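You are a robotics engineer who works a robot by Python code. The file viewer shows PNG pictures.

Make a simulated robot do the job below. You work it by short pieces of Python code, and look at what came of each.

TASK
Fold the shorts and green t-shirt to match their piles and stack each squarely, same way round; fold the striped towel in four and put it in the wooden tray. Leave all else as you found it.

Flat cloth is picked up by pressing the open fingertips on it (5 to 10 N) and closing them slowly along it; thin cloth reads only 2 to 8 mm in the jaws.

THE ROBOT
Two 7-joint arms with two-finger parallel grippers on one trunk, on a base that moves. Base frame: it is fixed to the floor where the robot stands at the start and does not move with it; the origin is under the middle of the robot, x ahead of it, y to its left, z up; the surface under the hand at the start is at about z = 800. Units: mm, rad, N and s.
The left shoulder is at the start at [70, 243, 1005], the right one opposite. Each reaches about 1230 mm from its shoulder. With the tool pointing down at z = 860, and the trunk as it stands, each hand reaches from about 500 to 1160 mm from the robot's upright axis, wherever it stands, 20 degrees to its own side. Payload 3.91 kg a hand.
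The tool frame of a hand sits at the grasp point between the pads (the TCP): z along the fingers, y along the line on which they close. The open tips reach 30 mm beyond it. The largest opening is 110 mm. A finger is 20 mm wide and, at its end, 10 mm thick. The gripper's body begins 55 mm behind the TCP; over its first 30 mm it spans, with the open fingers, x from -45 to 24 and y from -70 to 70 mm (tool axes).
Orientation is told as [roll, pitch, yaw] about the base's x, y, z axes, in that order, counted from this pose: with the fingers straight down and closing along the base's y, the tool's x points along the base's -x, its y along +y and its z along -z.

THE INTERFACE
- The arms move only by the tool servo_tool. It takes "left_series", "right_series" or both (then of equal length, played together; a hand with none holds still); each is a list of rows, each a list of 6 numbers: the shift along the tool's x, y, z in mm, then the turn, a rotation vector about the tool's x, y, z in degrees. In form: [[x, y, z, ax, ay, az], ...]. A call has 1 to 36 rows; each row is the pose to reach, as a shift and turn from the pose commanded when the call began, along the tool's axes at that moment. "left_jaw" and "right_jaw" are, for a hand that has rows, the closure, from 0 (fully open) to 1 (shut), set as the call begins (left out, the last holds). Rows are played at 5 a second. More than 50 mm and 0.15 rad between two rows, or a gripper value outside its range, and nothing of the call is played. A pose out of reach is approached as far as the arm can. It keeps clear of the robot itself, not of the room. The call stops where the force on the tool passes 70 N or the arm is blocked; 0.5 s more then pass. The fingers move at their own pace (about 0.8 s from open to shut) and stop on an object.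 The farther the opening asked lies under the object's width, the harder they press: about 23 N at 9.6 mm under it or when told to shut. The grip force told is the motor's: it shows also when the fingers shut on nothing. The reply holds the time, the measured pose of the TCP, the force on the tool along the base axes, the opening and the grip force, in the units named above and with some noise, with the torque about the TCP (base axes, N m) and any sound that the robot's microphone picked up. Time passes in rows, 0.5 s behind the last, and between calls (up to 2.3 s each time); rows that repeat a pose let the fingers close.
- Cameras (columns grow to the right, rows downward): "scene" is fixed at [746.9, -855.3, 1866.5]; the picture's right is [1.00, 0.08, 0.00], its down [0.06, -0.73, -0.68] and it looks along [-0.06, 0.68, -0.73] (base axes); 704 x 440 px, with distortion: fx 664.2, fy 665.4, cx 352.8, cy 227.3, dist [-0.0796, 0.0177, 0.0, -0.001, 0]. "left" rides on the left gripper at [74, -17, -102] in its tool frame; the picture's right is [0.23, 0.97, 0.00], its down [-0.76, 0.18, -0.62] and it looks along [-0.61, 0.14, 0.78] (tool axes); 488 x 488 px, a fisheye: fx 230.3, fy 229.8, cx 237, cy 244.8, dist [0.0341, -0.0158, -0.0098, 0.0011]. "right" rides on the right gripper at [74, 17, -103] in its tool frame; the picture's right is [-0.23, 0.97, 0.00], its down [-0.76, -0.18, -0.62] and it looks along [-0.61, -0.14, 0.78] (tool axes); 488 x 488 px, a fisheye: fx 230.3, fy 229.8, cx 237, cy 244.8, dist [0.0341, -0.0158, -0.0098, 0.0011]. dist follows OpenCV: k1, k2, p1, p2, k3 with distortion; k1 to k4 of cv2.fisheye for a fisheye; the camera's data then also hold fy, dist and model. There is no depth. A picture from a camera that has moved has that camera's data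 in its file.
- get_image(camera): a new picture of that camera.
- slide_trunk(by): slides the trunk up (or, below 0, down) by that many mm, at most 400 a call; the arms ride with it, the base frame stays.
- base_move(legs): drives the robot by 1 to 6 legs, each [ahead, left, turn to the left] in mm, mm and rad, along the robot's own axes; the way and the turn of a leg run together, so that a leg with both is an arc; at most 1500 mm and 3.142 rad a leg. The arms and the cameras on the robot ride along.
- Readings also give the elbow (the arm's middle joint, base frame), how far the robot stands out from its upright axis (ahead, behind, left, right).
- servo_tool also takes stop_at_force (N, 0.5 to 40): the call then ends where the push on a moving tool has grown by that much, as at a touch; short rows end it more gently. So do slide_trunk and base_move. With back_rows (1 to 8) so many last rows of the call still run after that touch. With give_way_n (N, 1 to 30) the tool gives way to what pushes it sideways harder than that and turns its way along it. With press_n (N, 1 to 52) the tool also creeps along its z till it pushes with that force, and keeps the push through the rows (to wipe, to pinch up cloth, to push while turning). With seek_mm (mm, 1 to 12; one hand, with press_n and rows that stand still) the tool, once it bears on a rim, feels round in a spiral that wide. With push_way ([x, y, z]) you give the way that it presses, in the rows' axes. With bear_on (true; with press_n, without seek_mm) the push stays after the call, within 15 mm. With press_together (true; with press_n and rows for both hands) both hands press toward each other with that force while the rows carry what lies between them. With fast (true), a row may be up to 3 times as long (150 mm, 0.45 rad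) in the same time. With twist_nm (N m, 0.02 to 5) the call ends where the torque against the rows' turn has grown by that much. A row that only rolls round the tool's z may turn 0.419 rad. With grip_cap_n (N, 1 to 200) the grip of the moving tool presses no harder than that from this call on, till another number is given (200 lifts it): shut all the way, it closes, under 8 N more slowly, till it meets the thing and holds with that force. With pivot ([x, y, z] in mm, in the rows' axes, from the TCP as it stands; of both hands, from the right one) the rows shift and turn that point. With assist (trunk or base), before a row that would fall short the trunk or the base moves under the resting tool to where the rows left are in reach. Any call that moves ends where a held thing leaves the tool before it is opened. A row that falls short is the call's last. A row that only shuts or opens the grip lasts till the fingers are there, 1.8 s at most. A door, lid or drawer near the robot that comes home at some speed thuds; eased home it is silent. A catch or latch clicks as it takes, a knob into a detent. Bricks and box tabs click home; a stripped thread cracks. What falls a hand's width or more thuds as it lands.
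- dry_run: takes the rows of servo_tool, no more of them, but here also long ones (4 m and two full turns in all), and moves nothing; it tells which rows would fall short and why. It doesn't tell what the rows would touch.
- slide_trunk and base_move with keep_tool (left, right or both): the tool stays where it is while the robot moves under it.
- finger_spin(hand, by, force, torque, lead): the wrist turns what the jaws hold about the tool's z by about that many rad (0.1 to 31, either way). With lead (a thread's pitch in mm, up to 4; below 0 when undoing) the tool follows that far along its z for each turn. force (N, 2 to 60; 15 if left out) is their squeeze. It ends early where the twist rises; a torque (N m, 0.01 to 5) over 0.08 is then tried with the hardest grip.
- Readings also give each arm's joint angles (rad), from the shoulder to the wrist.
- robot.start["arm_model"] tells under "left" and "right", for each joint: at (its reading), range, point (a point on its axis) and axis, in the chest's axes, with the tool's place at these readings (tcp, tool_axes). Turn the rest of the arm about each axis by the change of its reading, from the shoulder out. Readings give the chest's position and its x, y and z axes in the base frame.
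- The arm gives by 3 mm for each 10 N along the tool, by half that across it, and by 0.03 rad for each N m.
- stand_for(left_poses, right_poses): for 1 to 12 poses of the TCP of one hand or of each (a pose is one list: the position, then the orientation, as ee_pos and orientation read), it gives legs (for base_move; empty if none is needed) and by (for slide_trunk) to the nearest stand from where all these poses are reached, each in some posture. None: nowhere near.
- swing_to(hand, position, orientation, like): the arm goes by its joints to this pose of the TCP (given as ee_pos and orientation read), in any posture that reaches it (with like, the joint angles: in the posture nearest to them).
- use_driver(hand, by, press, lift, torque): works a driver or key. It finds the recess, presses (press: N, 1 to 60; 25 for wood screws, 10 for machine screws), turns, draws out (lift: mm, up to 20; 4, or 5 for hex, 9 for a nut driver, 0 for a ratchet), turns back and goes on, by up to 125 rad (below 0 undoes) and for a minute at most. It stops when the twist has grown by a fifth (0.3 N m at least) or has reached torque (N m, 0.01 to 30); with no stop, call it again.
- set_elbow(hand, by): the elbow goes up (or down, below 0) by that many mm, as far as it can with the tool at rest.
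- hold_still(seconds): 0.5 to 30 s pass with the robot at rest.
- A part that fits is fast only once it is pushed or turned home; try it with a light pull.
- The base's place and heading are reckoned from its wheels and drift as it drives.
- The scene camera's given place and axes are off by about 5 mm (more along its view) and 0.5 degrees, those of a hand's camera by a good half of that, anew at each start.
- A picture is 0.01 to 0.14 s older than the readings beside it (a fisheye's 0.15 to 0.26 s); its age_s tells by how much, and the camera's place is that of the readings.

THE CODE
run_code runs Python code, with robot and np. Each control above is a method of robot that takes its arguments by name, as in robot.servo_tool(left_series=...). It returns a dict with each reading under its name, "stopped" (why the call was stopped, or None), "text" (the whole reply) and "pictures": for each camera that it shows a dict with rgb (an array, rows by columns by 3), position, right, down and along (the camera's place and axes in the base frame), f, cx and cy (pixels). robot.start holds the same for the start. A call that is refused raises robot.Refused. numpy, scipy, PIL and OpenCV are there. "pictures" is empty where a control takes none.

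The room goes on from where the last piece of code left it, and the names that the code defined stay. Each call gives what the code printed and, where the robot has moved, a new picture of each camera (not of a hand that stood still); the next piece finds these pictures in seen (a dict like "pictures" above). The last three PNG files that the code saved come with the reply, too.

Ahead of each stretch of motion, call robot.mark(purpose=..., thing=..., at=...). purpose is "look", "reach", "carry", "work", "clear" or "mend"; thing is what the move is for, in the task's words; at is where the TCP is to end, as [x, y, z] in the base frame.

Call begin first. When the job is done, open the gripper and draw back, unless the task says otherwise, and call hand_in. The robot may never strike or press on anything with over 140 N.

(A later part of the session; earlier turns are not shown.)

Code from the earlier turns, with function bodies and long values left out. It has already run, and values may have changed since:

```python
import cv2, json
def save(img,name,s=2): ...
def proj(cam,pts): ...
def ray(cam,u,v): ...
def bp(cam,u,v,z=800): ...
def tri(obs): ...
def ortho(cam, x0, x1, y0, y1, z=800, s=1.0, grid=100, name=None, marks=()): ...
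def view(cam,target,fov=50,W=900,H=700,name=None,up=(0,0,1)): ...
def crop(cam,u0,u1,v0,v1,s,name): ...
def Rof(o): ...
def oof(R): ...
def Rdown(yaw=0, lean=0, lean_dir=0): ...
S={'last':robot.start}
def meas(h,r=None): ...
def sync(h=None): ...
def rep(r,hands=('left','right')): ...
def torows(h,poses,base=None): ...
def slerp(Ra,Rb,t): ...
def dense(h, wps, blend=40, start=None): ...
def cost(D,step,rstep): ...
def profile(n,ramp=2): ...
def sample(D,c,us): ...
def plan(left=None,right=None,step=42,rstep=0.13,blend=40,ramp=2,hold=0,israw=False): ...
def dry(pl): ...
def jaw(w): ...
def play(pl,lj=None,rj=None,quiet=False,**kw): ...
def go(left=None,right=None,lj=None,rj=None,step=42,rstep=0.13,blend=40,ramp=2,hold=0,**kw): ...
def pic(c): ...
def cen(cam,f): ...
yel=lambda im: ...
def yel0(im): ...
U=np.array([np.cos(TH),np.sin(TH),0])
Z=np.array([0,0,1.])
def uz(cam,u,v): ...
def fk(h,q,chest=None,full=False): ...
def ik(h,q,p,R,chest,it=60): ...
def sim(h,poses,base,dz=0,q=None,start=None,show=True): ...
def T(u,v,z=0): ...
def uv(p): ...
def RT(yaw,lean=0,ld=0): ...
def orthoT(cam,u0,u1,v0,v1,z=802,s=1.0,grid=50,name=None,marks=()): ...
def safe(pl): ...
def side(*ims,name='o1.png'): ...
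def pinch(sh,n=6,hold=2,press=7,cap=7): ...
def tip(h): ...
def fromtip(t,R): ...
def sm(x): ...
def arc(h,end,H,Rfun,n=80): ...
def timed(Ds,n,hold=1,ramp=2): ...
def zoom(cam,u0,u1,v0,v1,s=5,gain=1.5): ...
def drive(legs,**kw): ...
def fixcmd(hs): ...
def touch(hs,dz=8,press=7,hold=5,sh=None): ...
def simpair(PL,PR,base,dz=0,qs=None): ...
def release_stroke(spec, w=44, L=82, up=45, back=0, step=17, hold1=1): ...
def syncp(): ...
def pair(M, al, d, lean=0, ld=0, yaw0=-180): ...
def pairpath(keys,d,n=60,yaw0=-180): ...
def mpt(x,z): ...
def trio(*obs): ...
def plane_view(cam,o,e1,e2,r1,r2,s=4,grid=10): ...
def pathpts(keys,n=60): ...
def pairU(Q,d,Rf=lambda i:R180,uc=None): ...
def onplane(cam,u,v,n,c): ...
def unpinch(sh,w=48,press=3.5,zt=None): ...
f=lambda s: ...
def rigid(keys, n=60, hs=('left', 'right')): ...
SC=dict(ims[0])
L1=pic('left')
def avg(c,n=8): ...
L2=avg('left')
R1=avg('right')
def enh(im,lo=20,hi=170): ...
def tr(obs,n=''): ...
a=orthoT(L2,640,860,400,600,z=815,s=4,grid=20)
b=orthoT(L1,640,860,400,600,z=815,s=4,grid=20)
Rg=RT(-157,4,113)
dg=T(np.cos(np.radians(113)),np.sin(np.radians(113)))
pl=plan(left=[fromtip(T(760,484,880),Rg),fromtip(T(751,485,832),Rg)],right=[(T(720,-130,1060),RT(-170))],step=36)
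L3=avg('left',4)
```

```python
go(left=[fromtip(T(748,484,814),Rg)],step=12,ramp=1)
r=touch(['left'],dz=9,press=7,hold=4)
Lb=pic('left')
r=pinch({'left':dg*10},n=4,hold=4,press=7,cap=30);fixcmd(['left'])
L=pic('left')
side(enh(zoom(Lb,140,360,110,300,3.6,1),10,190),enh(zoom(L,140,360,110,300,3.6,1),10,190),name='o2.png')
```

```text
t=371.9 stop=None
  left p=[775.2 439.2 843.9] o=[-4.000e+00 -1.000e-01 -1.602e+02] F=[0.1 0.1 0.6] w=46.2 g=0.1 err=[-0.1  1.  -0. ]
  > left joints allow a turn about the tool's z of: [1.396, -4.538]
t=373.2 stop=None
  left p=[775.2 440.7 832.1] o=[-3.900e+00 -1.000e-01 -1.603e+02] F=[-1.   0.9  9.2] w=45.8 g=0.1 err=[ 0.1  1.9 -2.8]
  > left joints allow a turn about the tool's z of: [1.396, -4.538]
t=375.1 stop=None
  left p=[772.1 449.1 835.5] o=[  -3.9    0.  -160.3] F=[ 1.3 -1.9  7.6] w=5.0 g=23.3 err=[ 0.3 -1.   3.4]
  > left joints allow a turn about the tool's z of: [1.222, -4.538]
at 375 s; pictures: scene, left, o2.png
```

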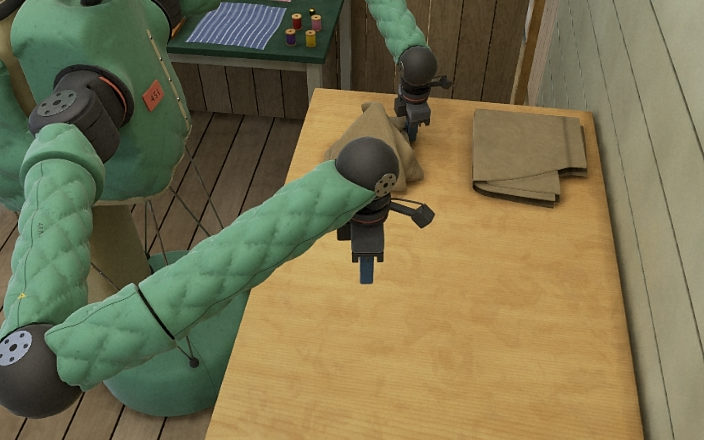

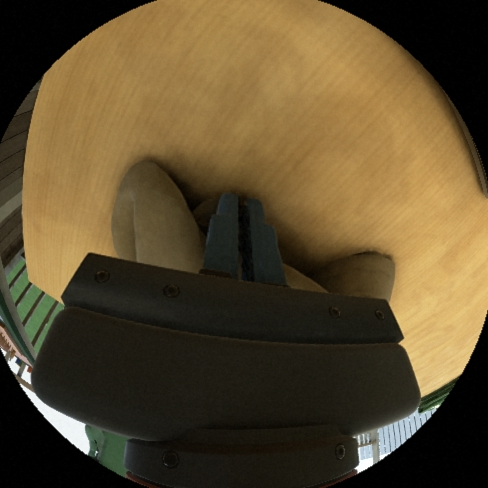

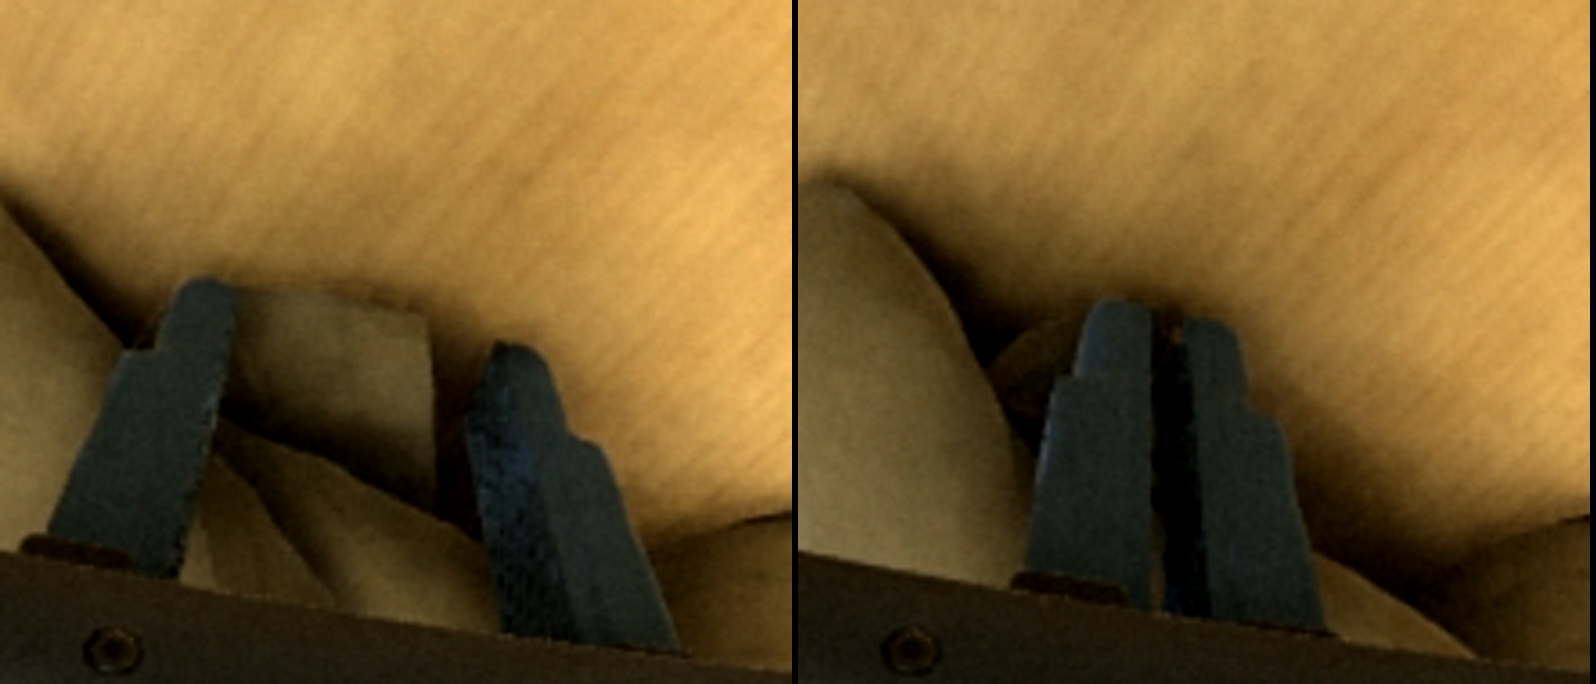

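```python
D=dense('left',[fromtip(T(770,470,900),Rg),fromtip(T(790,380,1150),RT(-140)),fromtip(T(810,200,1400),RT(-105,20,0)),fromtip(T(820,120,1530),RT(-90,35,0))],80)
pl=plan(left=D,israw=True,step=36,hold=2)
idx=np.linspace(0,len(pl['left'])-1,30).round().astype(int)
print(robot.dry_run(left_series=torows('left',[pl['left'][i] for i in idx]))['text'],len(pl['left']))
```

```text
every row is in reach 27
at 376 s; pictures: scene
```

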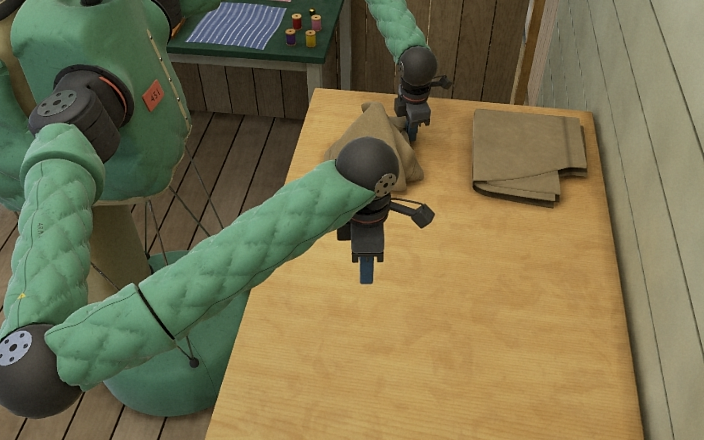

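```python
robot.mark(purpose='work',thing='shorts',at=list(map(float,T(803,120,1555))))
play(pl,lj=0,grip_cap_n=200)
sc=avg('scene',4);Rr=pic('right');L=pic('left')
save(enh(zoom(sc,300,560,0,290,4,1),10,190),'o1.png',1)
```

```text
t=382.4 stop=None
  left p=[ 806.8   74.9 1554.2] o=[ 34.9   0.  -93.4] F=[-0.3  0.2 -2.5] w=3.5 g=22.6 err=[-1.6  1.3 -0.4]
  > left joints allow a turn about the tool's z of: [2.443, -3.665]
at 383 s; pictures: scene, left, o1.png
```

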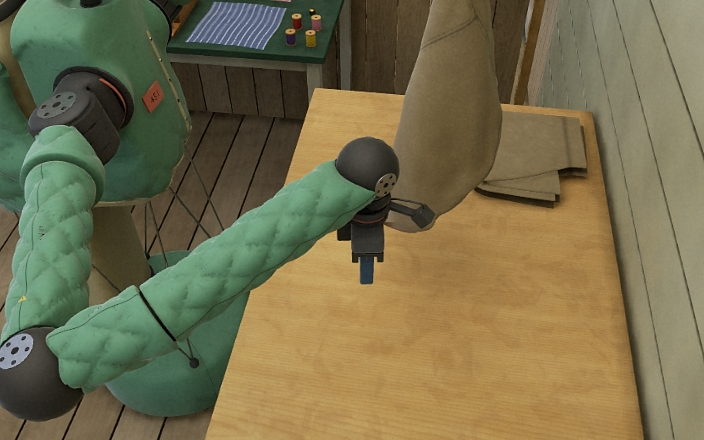

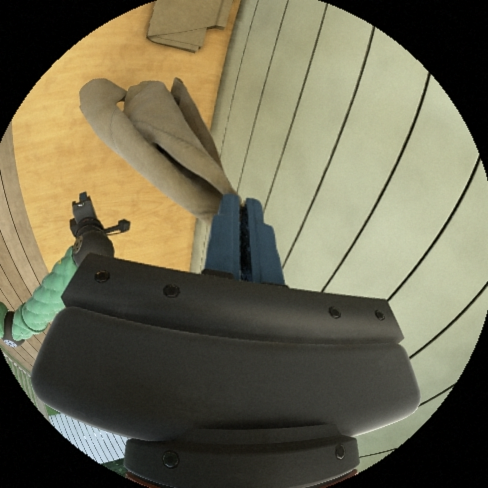

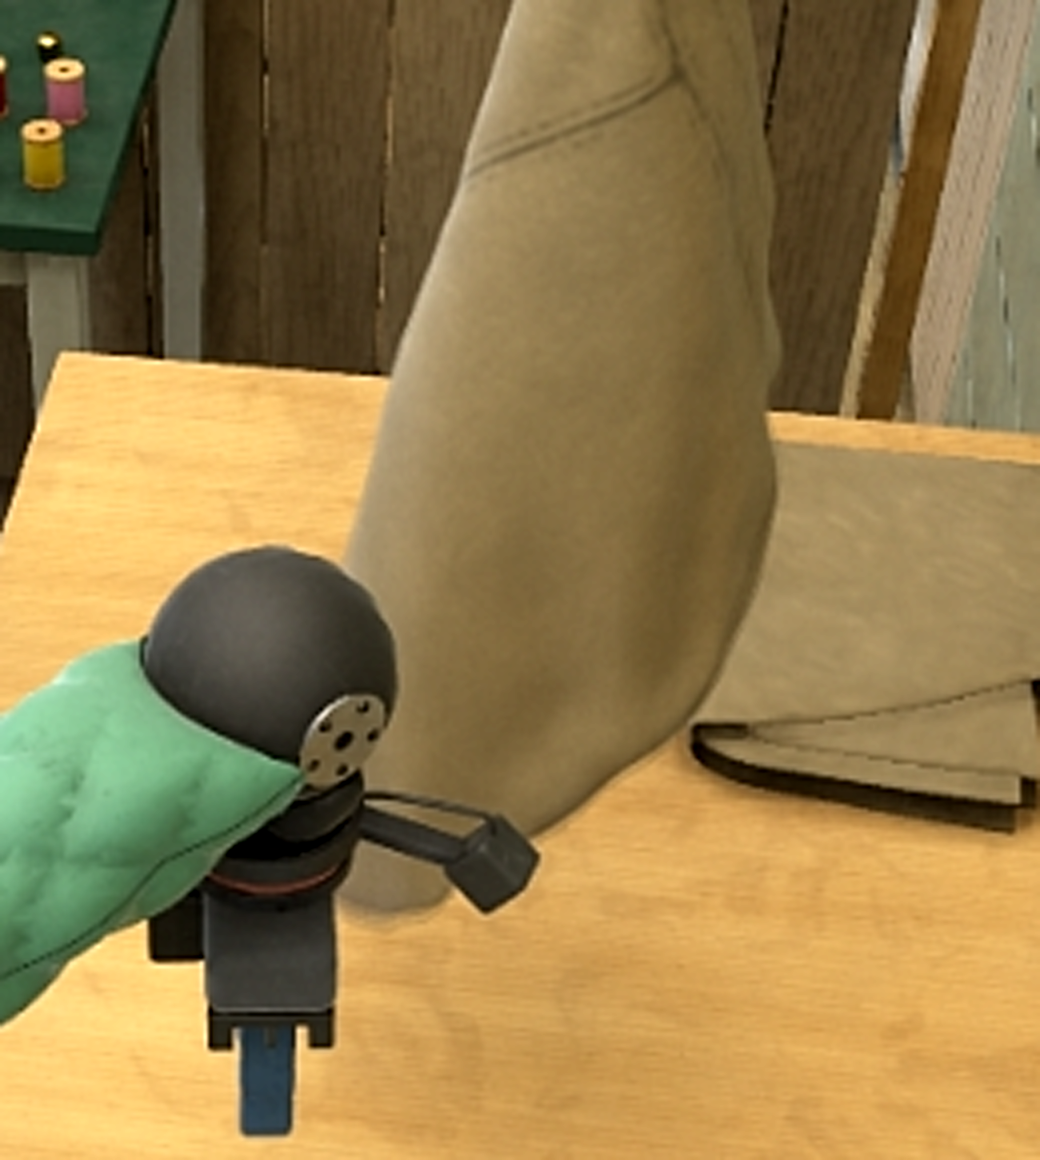

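```python
Rv=RT(-90,85,90)
pl=plan(right=[(T(790,-200,1140),RT(-130,40,90)),(T(830,-190,1230),Rv)],step=36,rstep=.12,hold=1,blend=80)
safe(pl)
robot.mark(purpose='reach',thing='shorts',at=list(map(float,T(830,-190,1230))))
play(pl,rj=60)
sc=avg('scene',4);Rr=avg('right',4);L=avg('left',4)
a=view(Rr,T(830,120,1180),60,760,1300)
b=enh(zoom(sc,350,540,0,290,4.4,1),10,190)
side(enh(a,10,190),b,name='o1.png')
save(enh(zoom(L,60,260,50,240,6,1),10,200),'o2.png',1)
```

```text
t=389.6 stop=None
  right p=[ 818.7 -235.9 1230.2] o=[ -0.7  85.  -94.1] F=[1.3 1.7 0.6] w=59.9 g=0.1 err=[1.  1.6 0.2]
  > right joints allow a turn about the tool's z of: [4.363, -1.745]
at 391 s; pictures: scene, right, o1.png, o2.png
```

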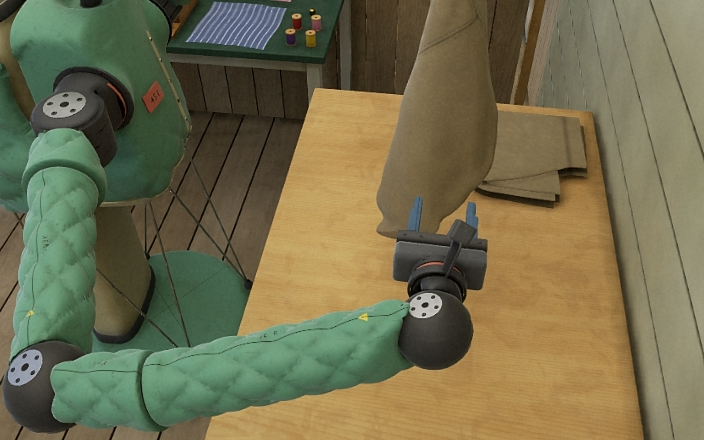

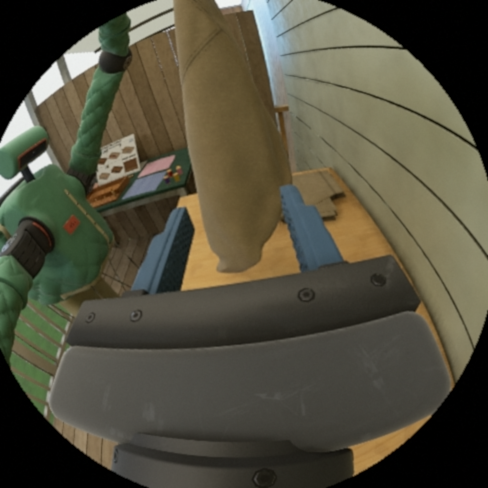

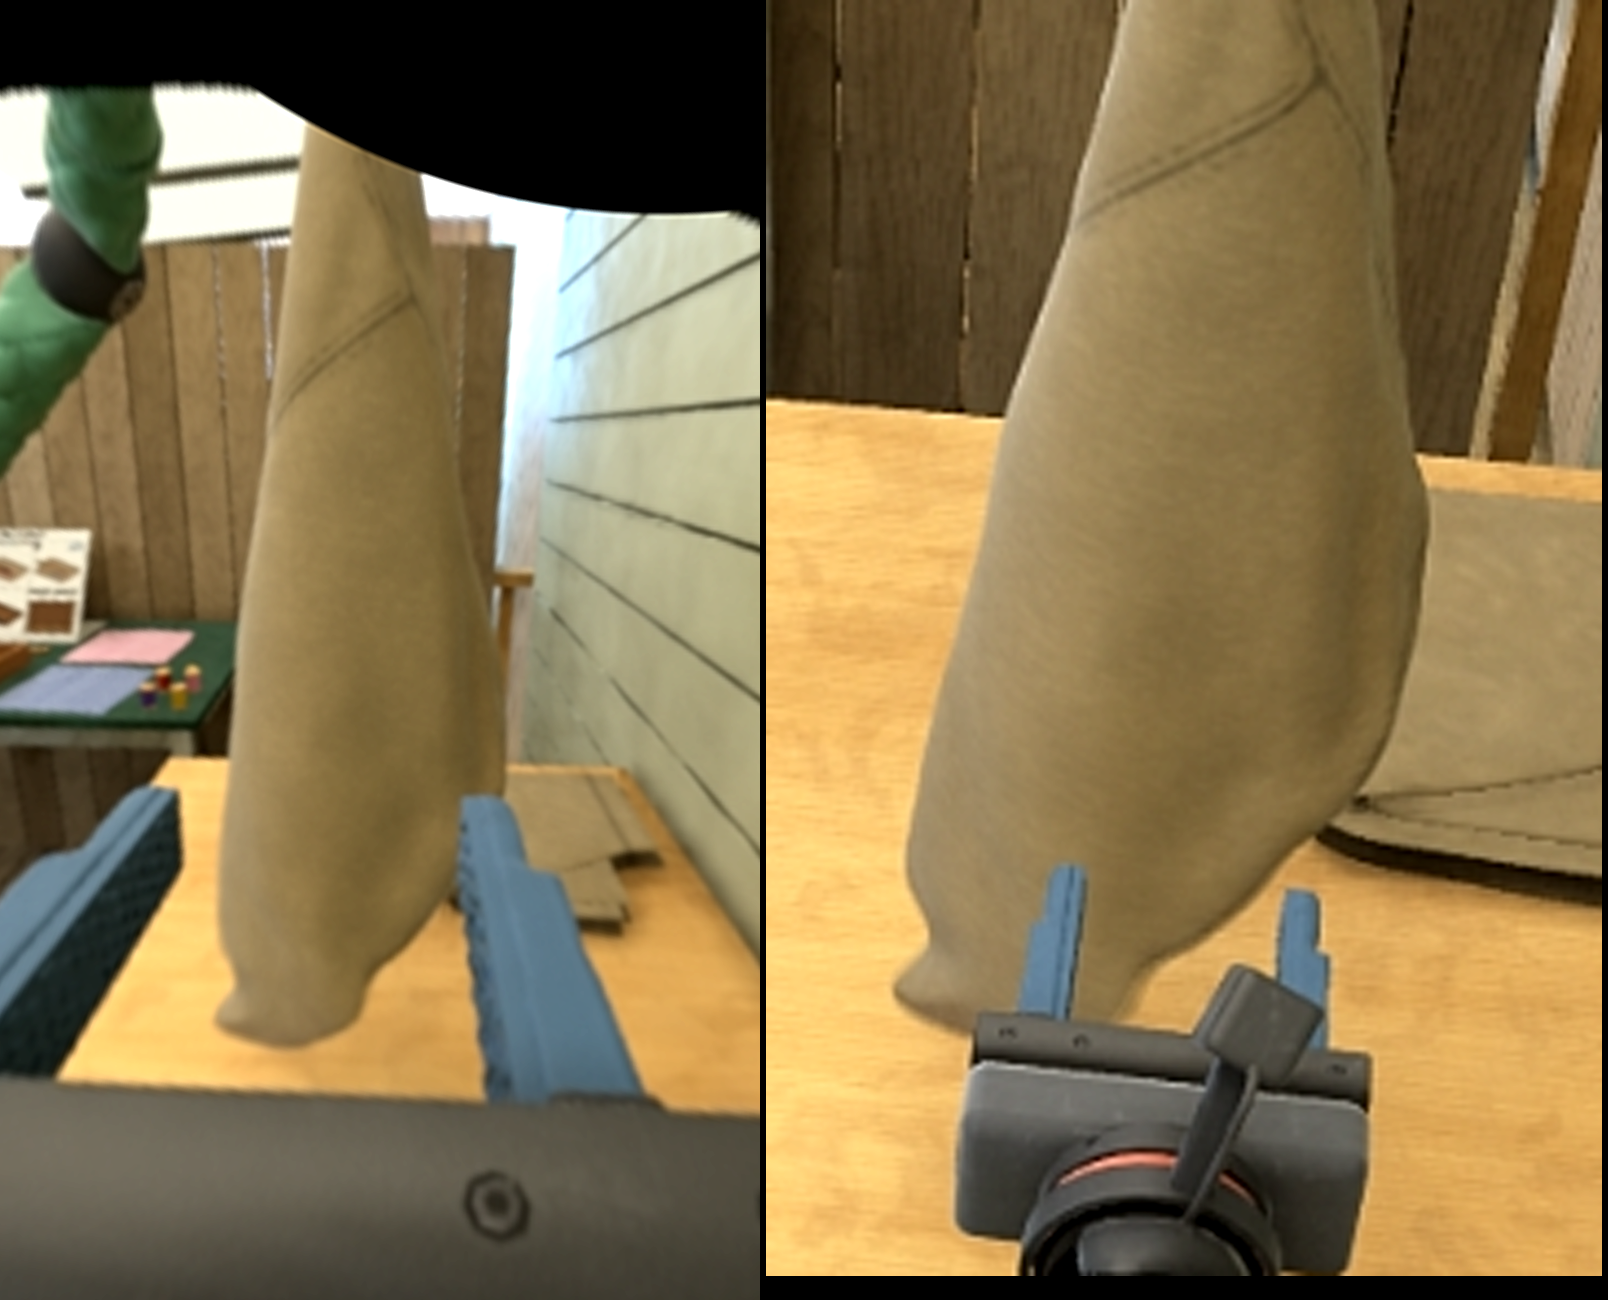

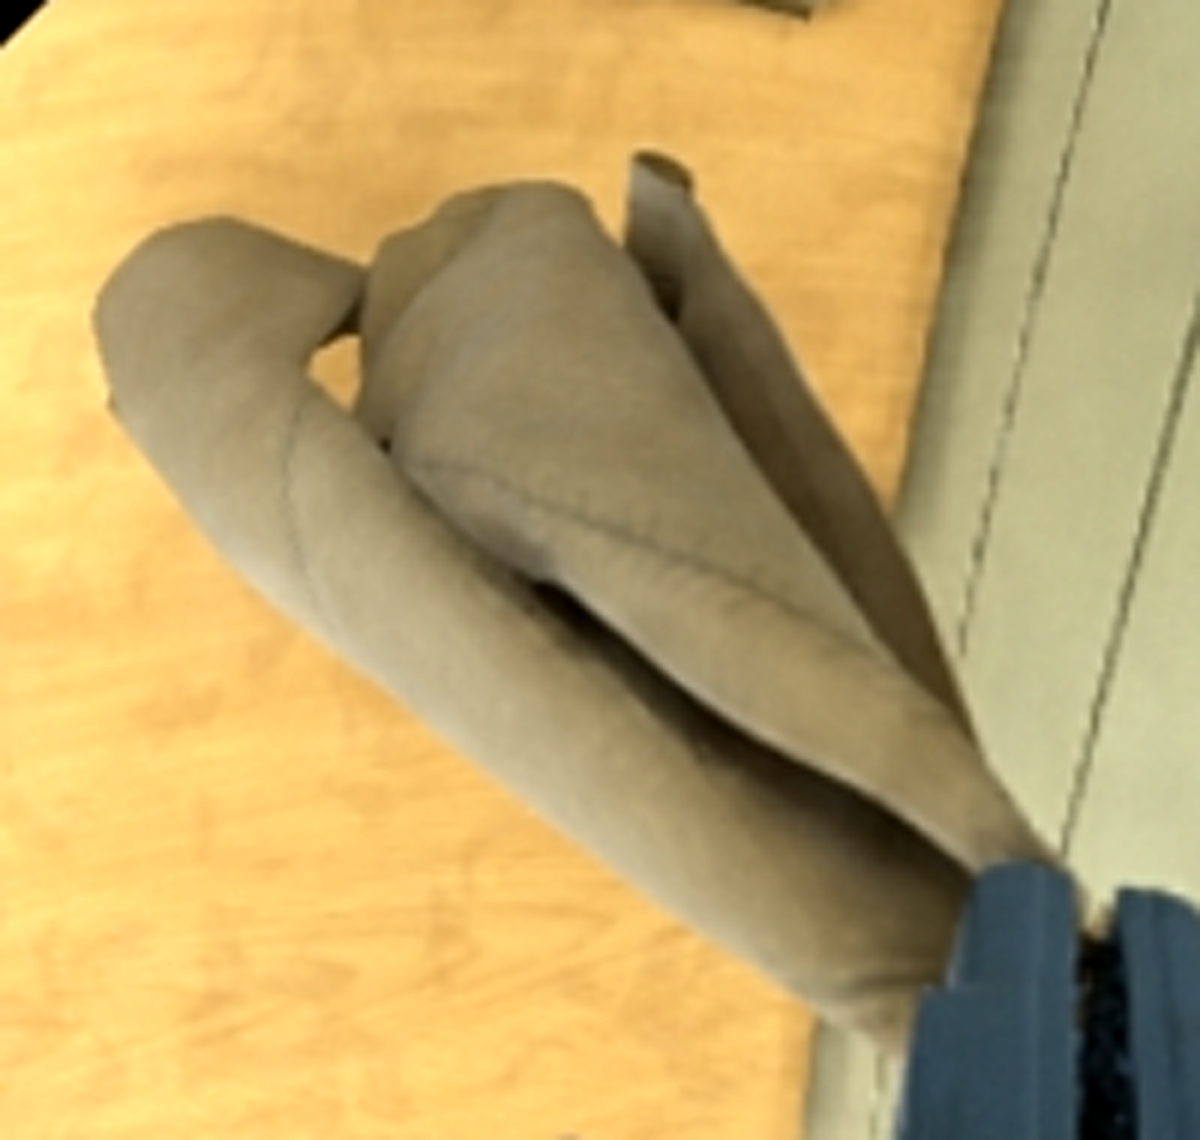

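```python
def epi(camA,px,camB,zs):
    return [(round(z),uv(q).round().tolist(),proj(camB,q).round(1).tolist()) for z in zs for q in [onplane(camA,*px,Z,z)]]
ims=[]
for cam,box,s in((sc,(430,530,20,200),7),(Rr,(230,320,40,220),7)):
    im=enh(zoom(cam,*box,s,1),10,190).copy()
    for px,col in(((166,75.5),(255,0,0)),((175,80),(0,255,0))):
        for z in range(1000,1300,25):
            q=proj(cam,onplane(L,*px,Z,z));c=(int((q[0]-box[0]+.5)*s),int((q[1]-box[2]+.5)*s))
            cv2.circle(im,c,2,col,-1)
            if col[0]:cv2.putText(im,str(z),(c[0]+30,c[1]),0,.45,col,1)
    ims.append(im)
side(*ims,name='o1.png')
print(epi(L,(166,75.5),sc,range(1050,1250,25)))
```

```text
[(1050, [920.0, 200.0], [490.6, 144.4]), (1075, [911.0, 199.0], [488.2, 133.9]), (1100, [903.0, 199.0], [485.7, 123.0]), (1125, [895.0, 199.0], [483.1, 111.8]), (1150, [886.0, 199.0], [480.4, 100.4]), (1175, [878.0, 199.0], [477.6, 88.6]), (1200, [870.0, 198.0], [474.8, 76.4]), (1225, [862.0, 198.0], [471.8, 63.9])]
at 391 s; pictures: o1.png
```

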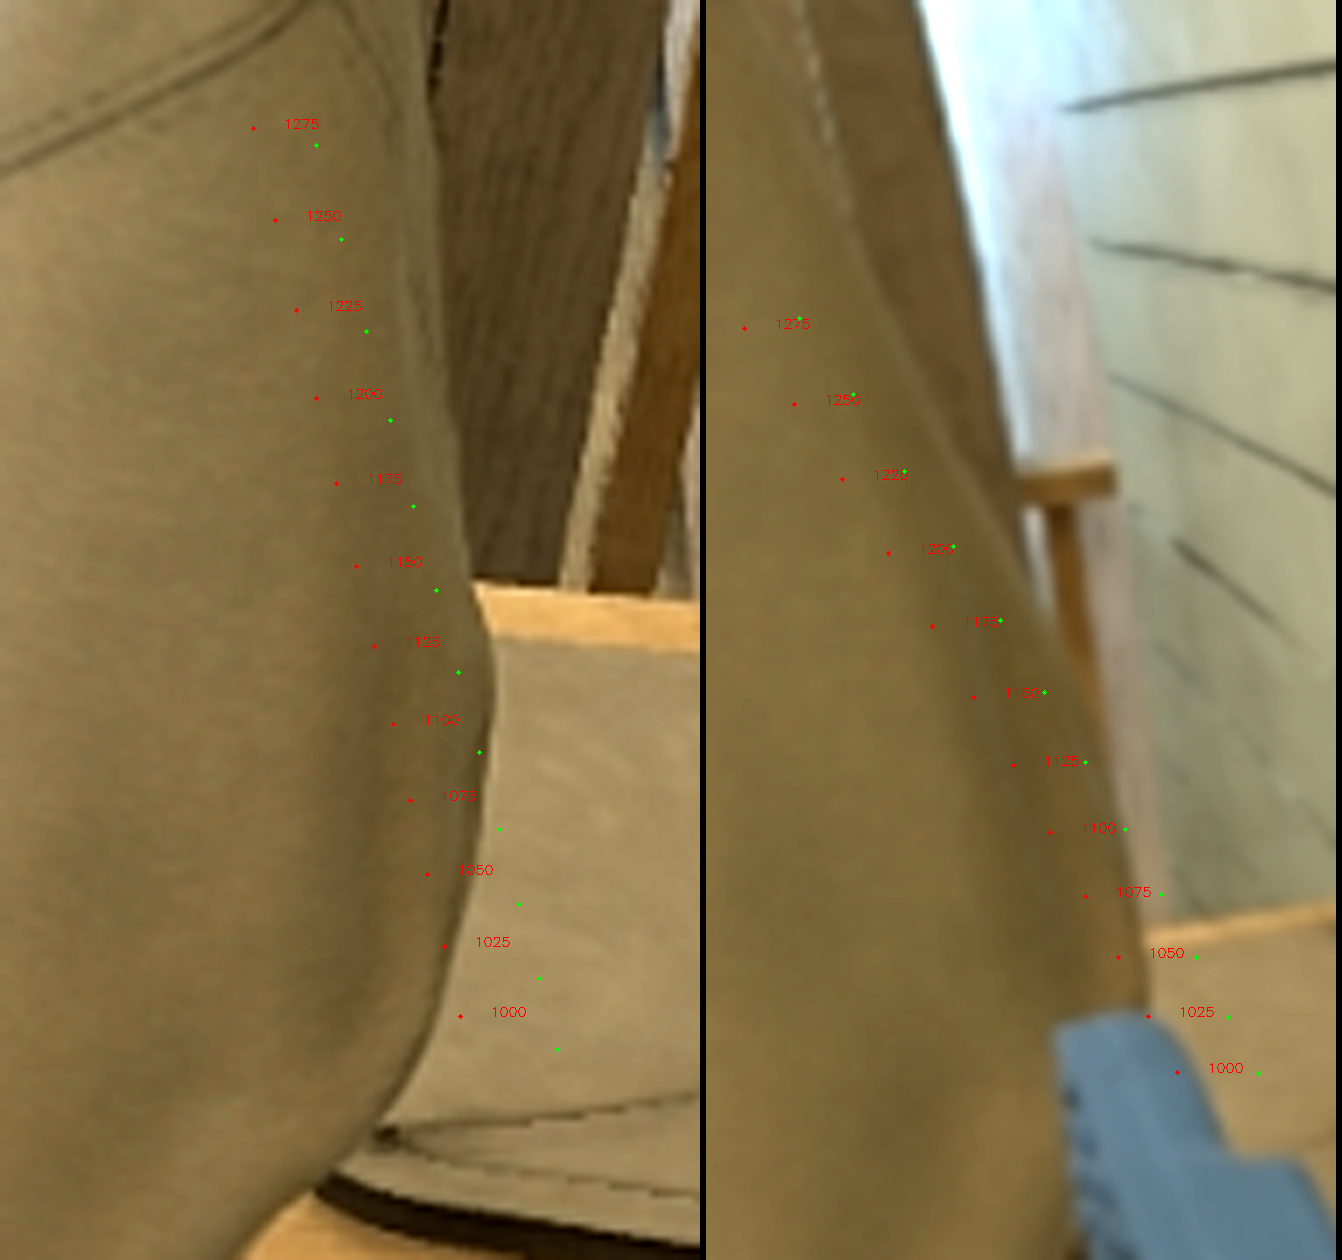

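```python
t0=tip('left')
D=[fromtip(t0,RT(-90+165*s,35,0)) for s in np.linspace(0,1,60)]
pl=plan(left=D,israw=True,rstep=.13,ramp=5,hold=6)
safe(pl)
robot.mark(purpose='work',thing='shorts',at=list(map(float,pl['left'][-1][0])))
play(pl)
sc=avg('scene',4);Rr=avg('right',4);L=avg('left',4)
a=view(Rr,T(820,120,1180),60,760,1300)
b=enh(zoom(sc,350,540,0,290,4.4,1),10,190)
side(enh(a,10,190),b,name='o1.png')
save(enh(view(L,T(820,120,1150),60,900,900,up=U),10,200),'o2.png',1)
```

```text
t=397.5 stop=None
  left p=[ 806.7   74.9 1554.1] o=[-34.2  -8.5  74.3] F=[-0.1  0.  -2.4] w=3.4 g=23.4 err=[-1.7  1.3 -0.5]
  > left joints allow a turn about the tool's z of: [5.236, -0.698]
at 399 s; pictures: scene, left, o1.png, o2.png
```

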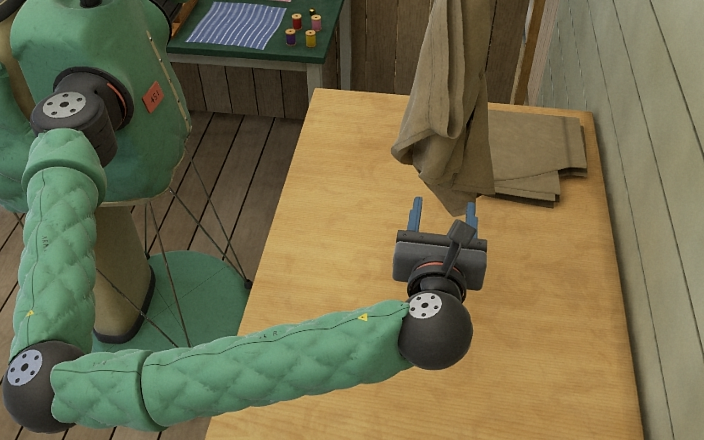

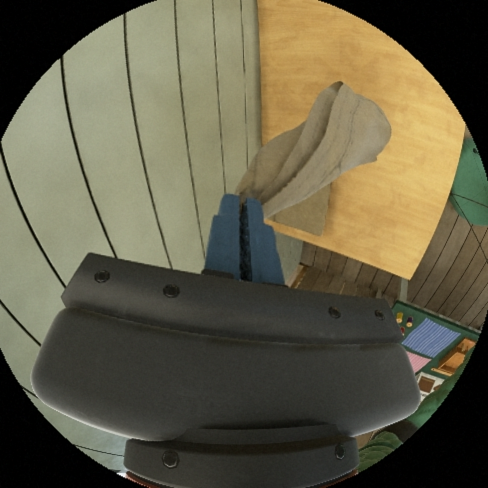

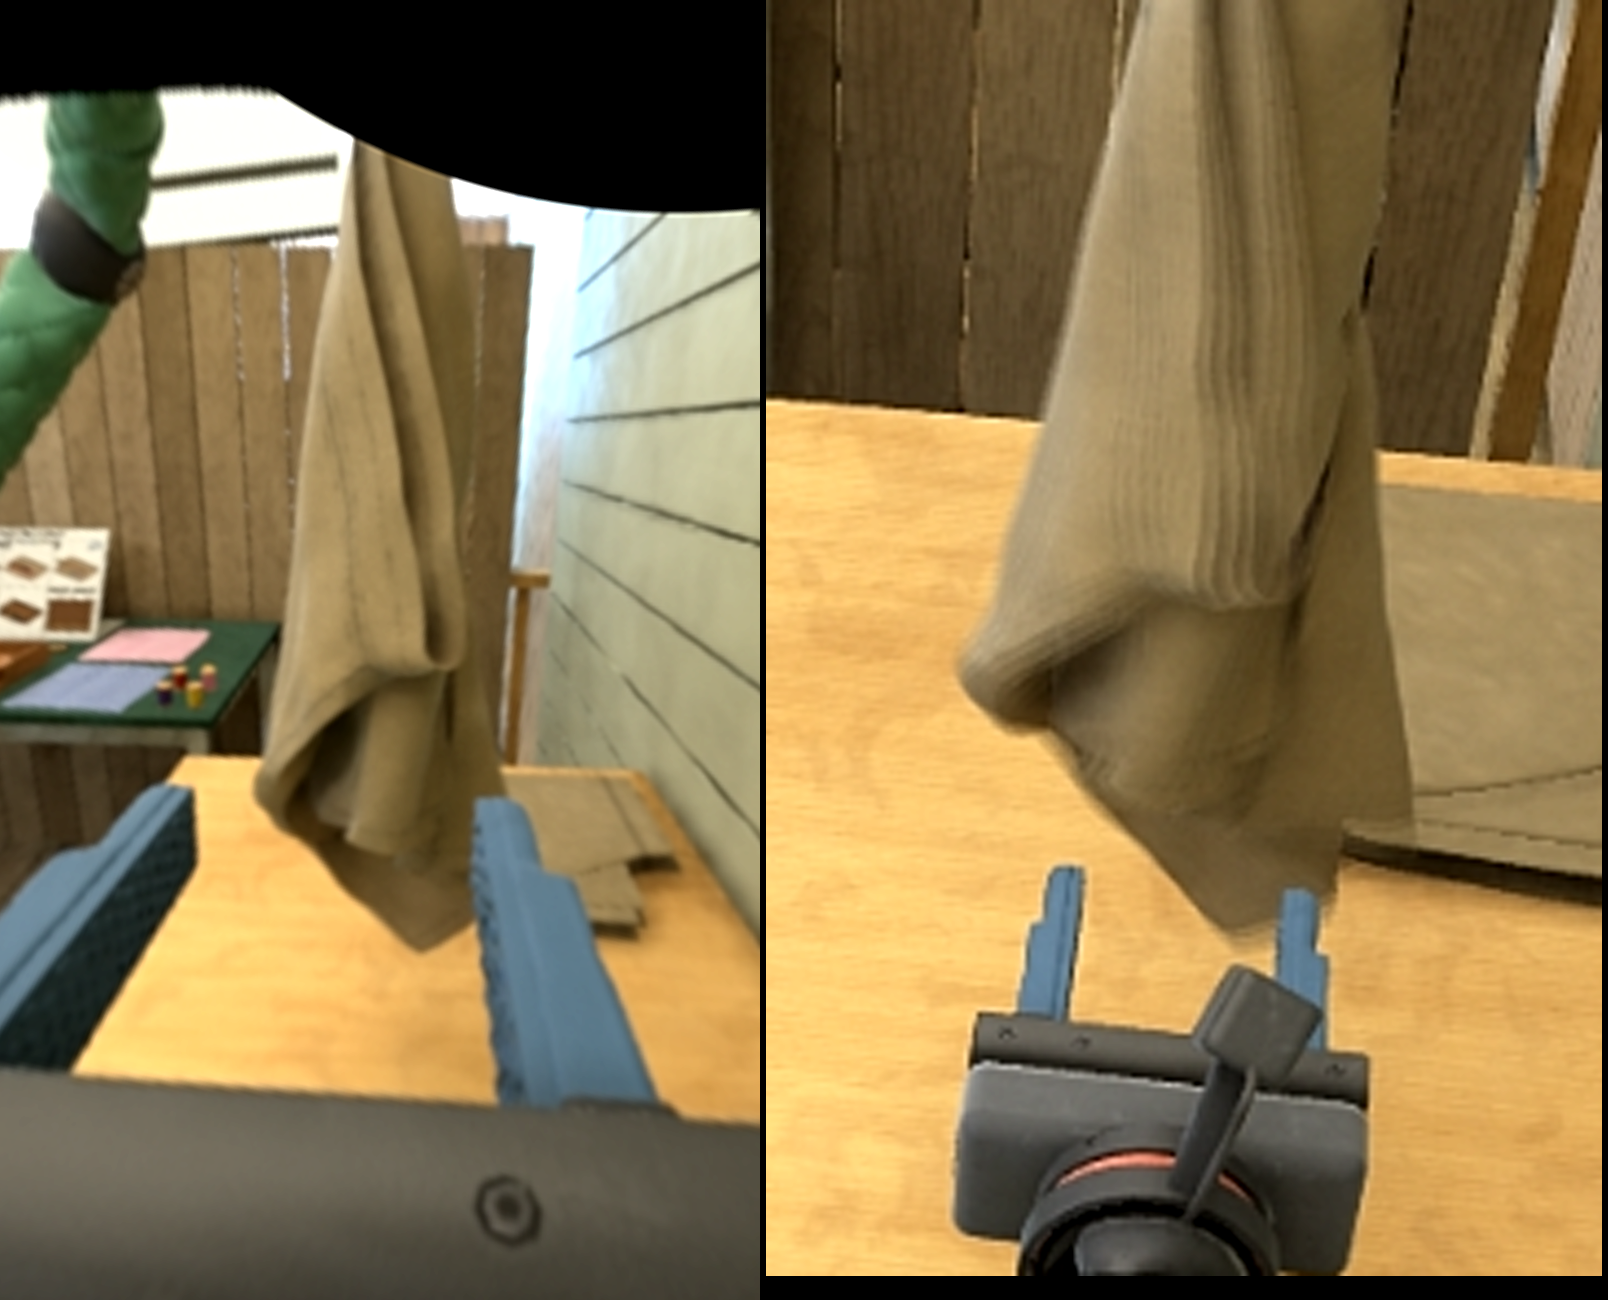

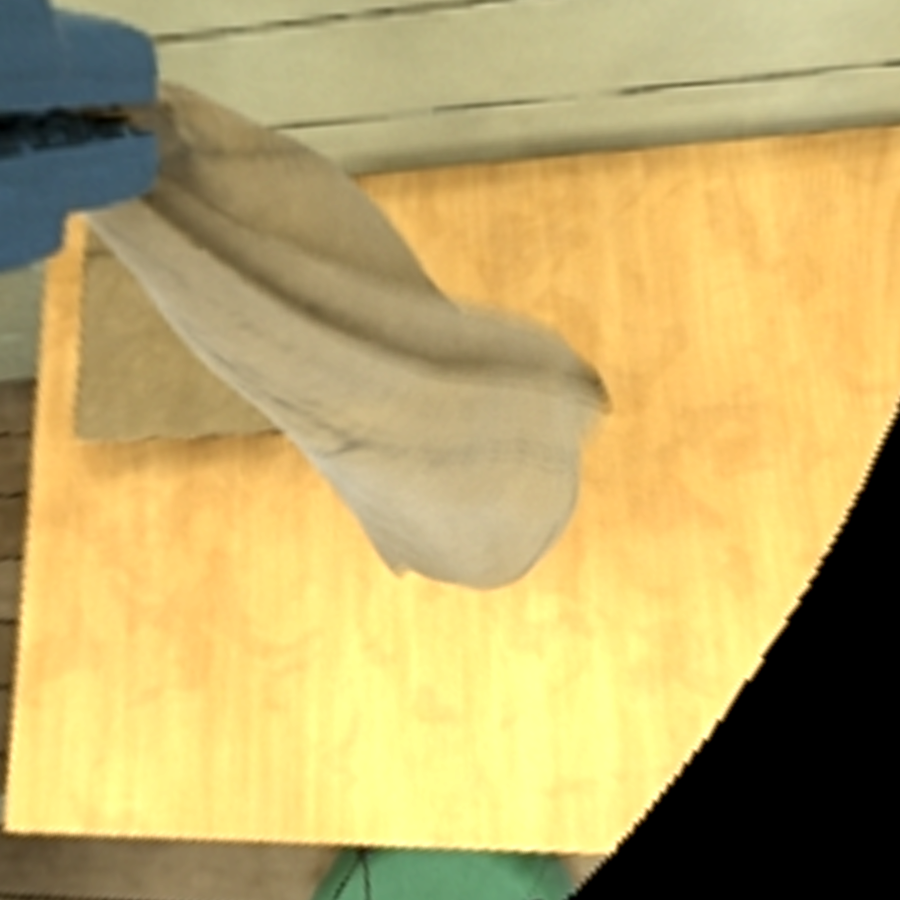

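```python
sc=pic('scene');Rr=pic('right');L=pic('left');sc2=pic('scene')
print(np.abs(sc['rgb'][60:200,390:500].astype(float)-sc2['rgb'][60:200,390:500]).mean())
side(enh(zoom(sc,380,510,40,220,7,1),10,190),enh(zoom(Rr,180,300,70,250,7,1),10,190),name='o1.png')
save(enh(zoom(L,230,400,70,230,6,1),10,220),'o2.png',1)
```

```text
11.936406926406926
at 401 s; pictures: o1.png, o2.png
```

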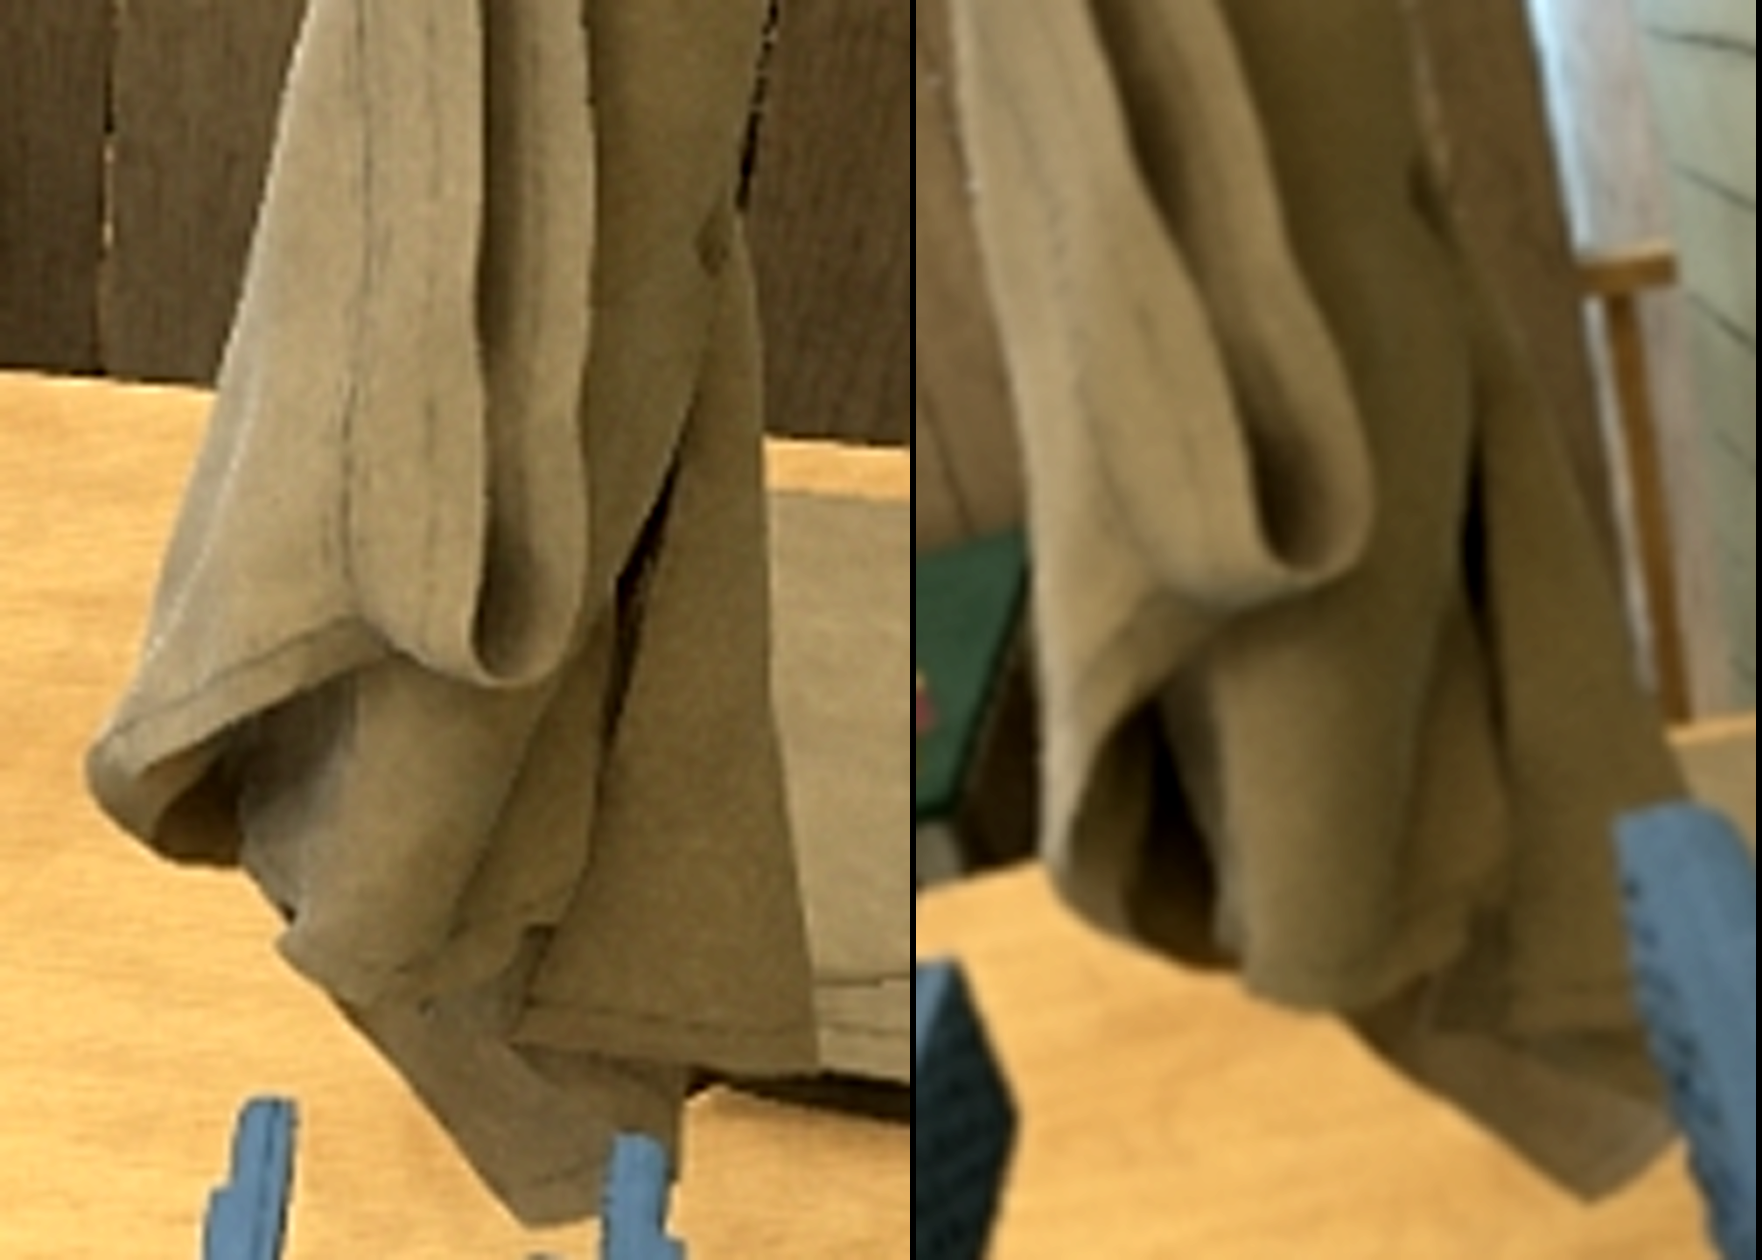

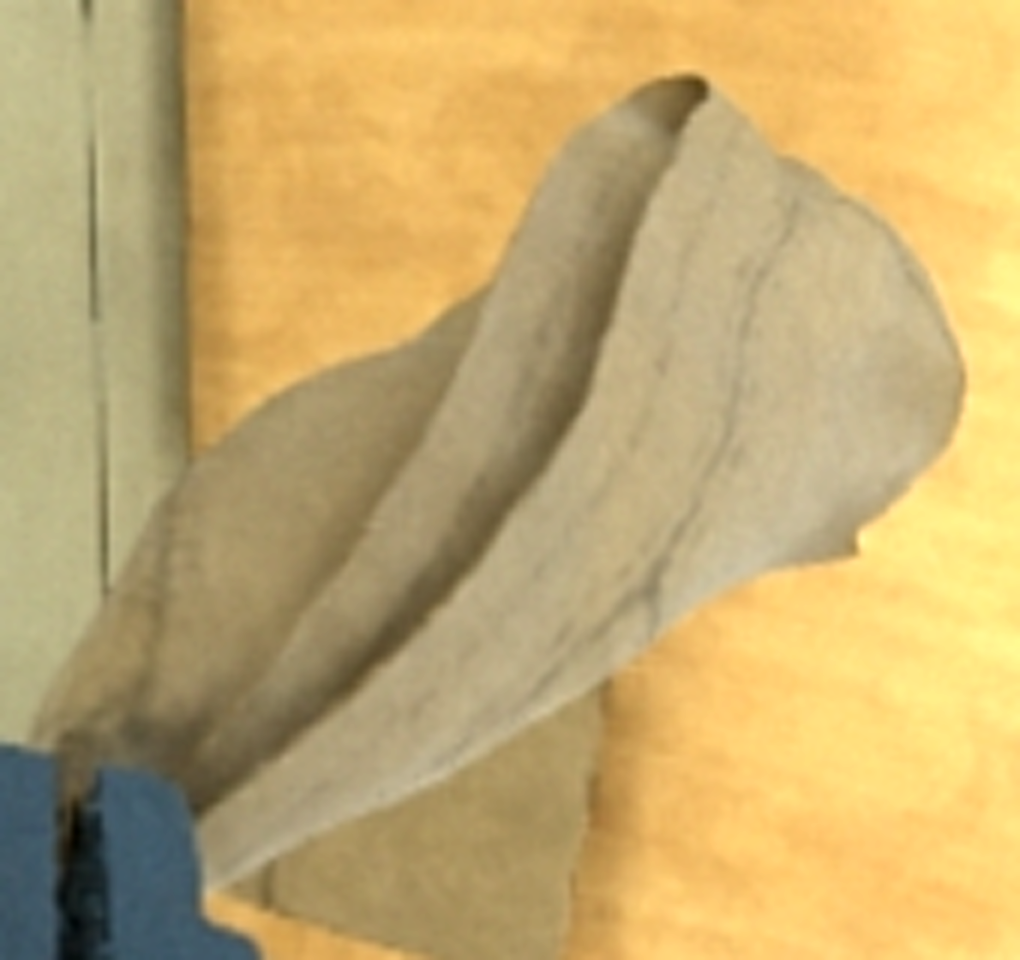

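```python
r=robot.hold_still(seconds=5);S['last']=r
sc=pic('scene');Rr=pic('right');L=pic('left');sc2=pic('scene');sc3=pic('scene')
print([np.abs(sc['rgb'][60:200,390:500].astype(float)-s_['rgb'][60:200,390:500]).mean() for s_ in(sc2,sc3)])
def gz(cam,u0,u1,v0,v1,s,lo=10,hi=190,g=10):
    im=enh(zoom(cam,u0,u1,v0,v1,s,1),lo,hi).copy();ov=im.copy()
    for x in range(int(np.ceil(u0/g)*g),u1,g):
        c=int((x-u0+.5)*s);cv2.line(ov,(c,0),(c,im.shape[0]),(255,255,255),1)
    for y in range(int(np.ceil(v0/g)*g),v1,g):
        c=int((y-v0+.5)*s);cv2.line(ov,(0,c),(im.shape[1],c),(255,255,255),1)
    im=cv2.addWeighted(ov,.2,im,.8,0)
    for x in range(int(np.ceil(u0/g)*g),u1,g):cv2.putText(im,str(x),(int((x-u0+.5)*s)+2,12),0,.42,(0,255,255),1)
    for y in range(int(np.ceil(v0/g)*g),v1,g):cv2.putText(im,str(y),(2,int((y-v0+.5)*s)-2),0,.42,(0,255,255),1)
    return im
side(gz(sc,405,480,90,160,7),gz(Rr,195,270,105,175,7),gz(L,310,385,70,140,7,10,220),name='o1.png')
```

```text
[np.float64(6.928333333333334), np.float64(8.238658008658009)]
at 408 s; pictures: scene, o1.png
```

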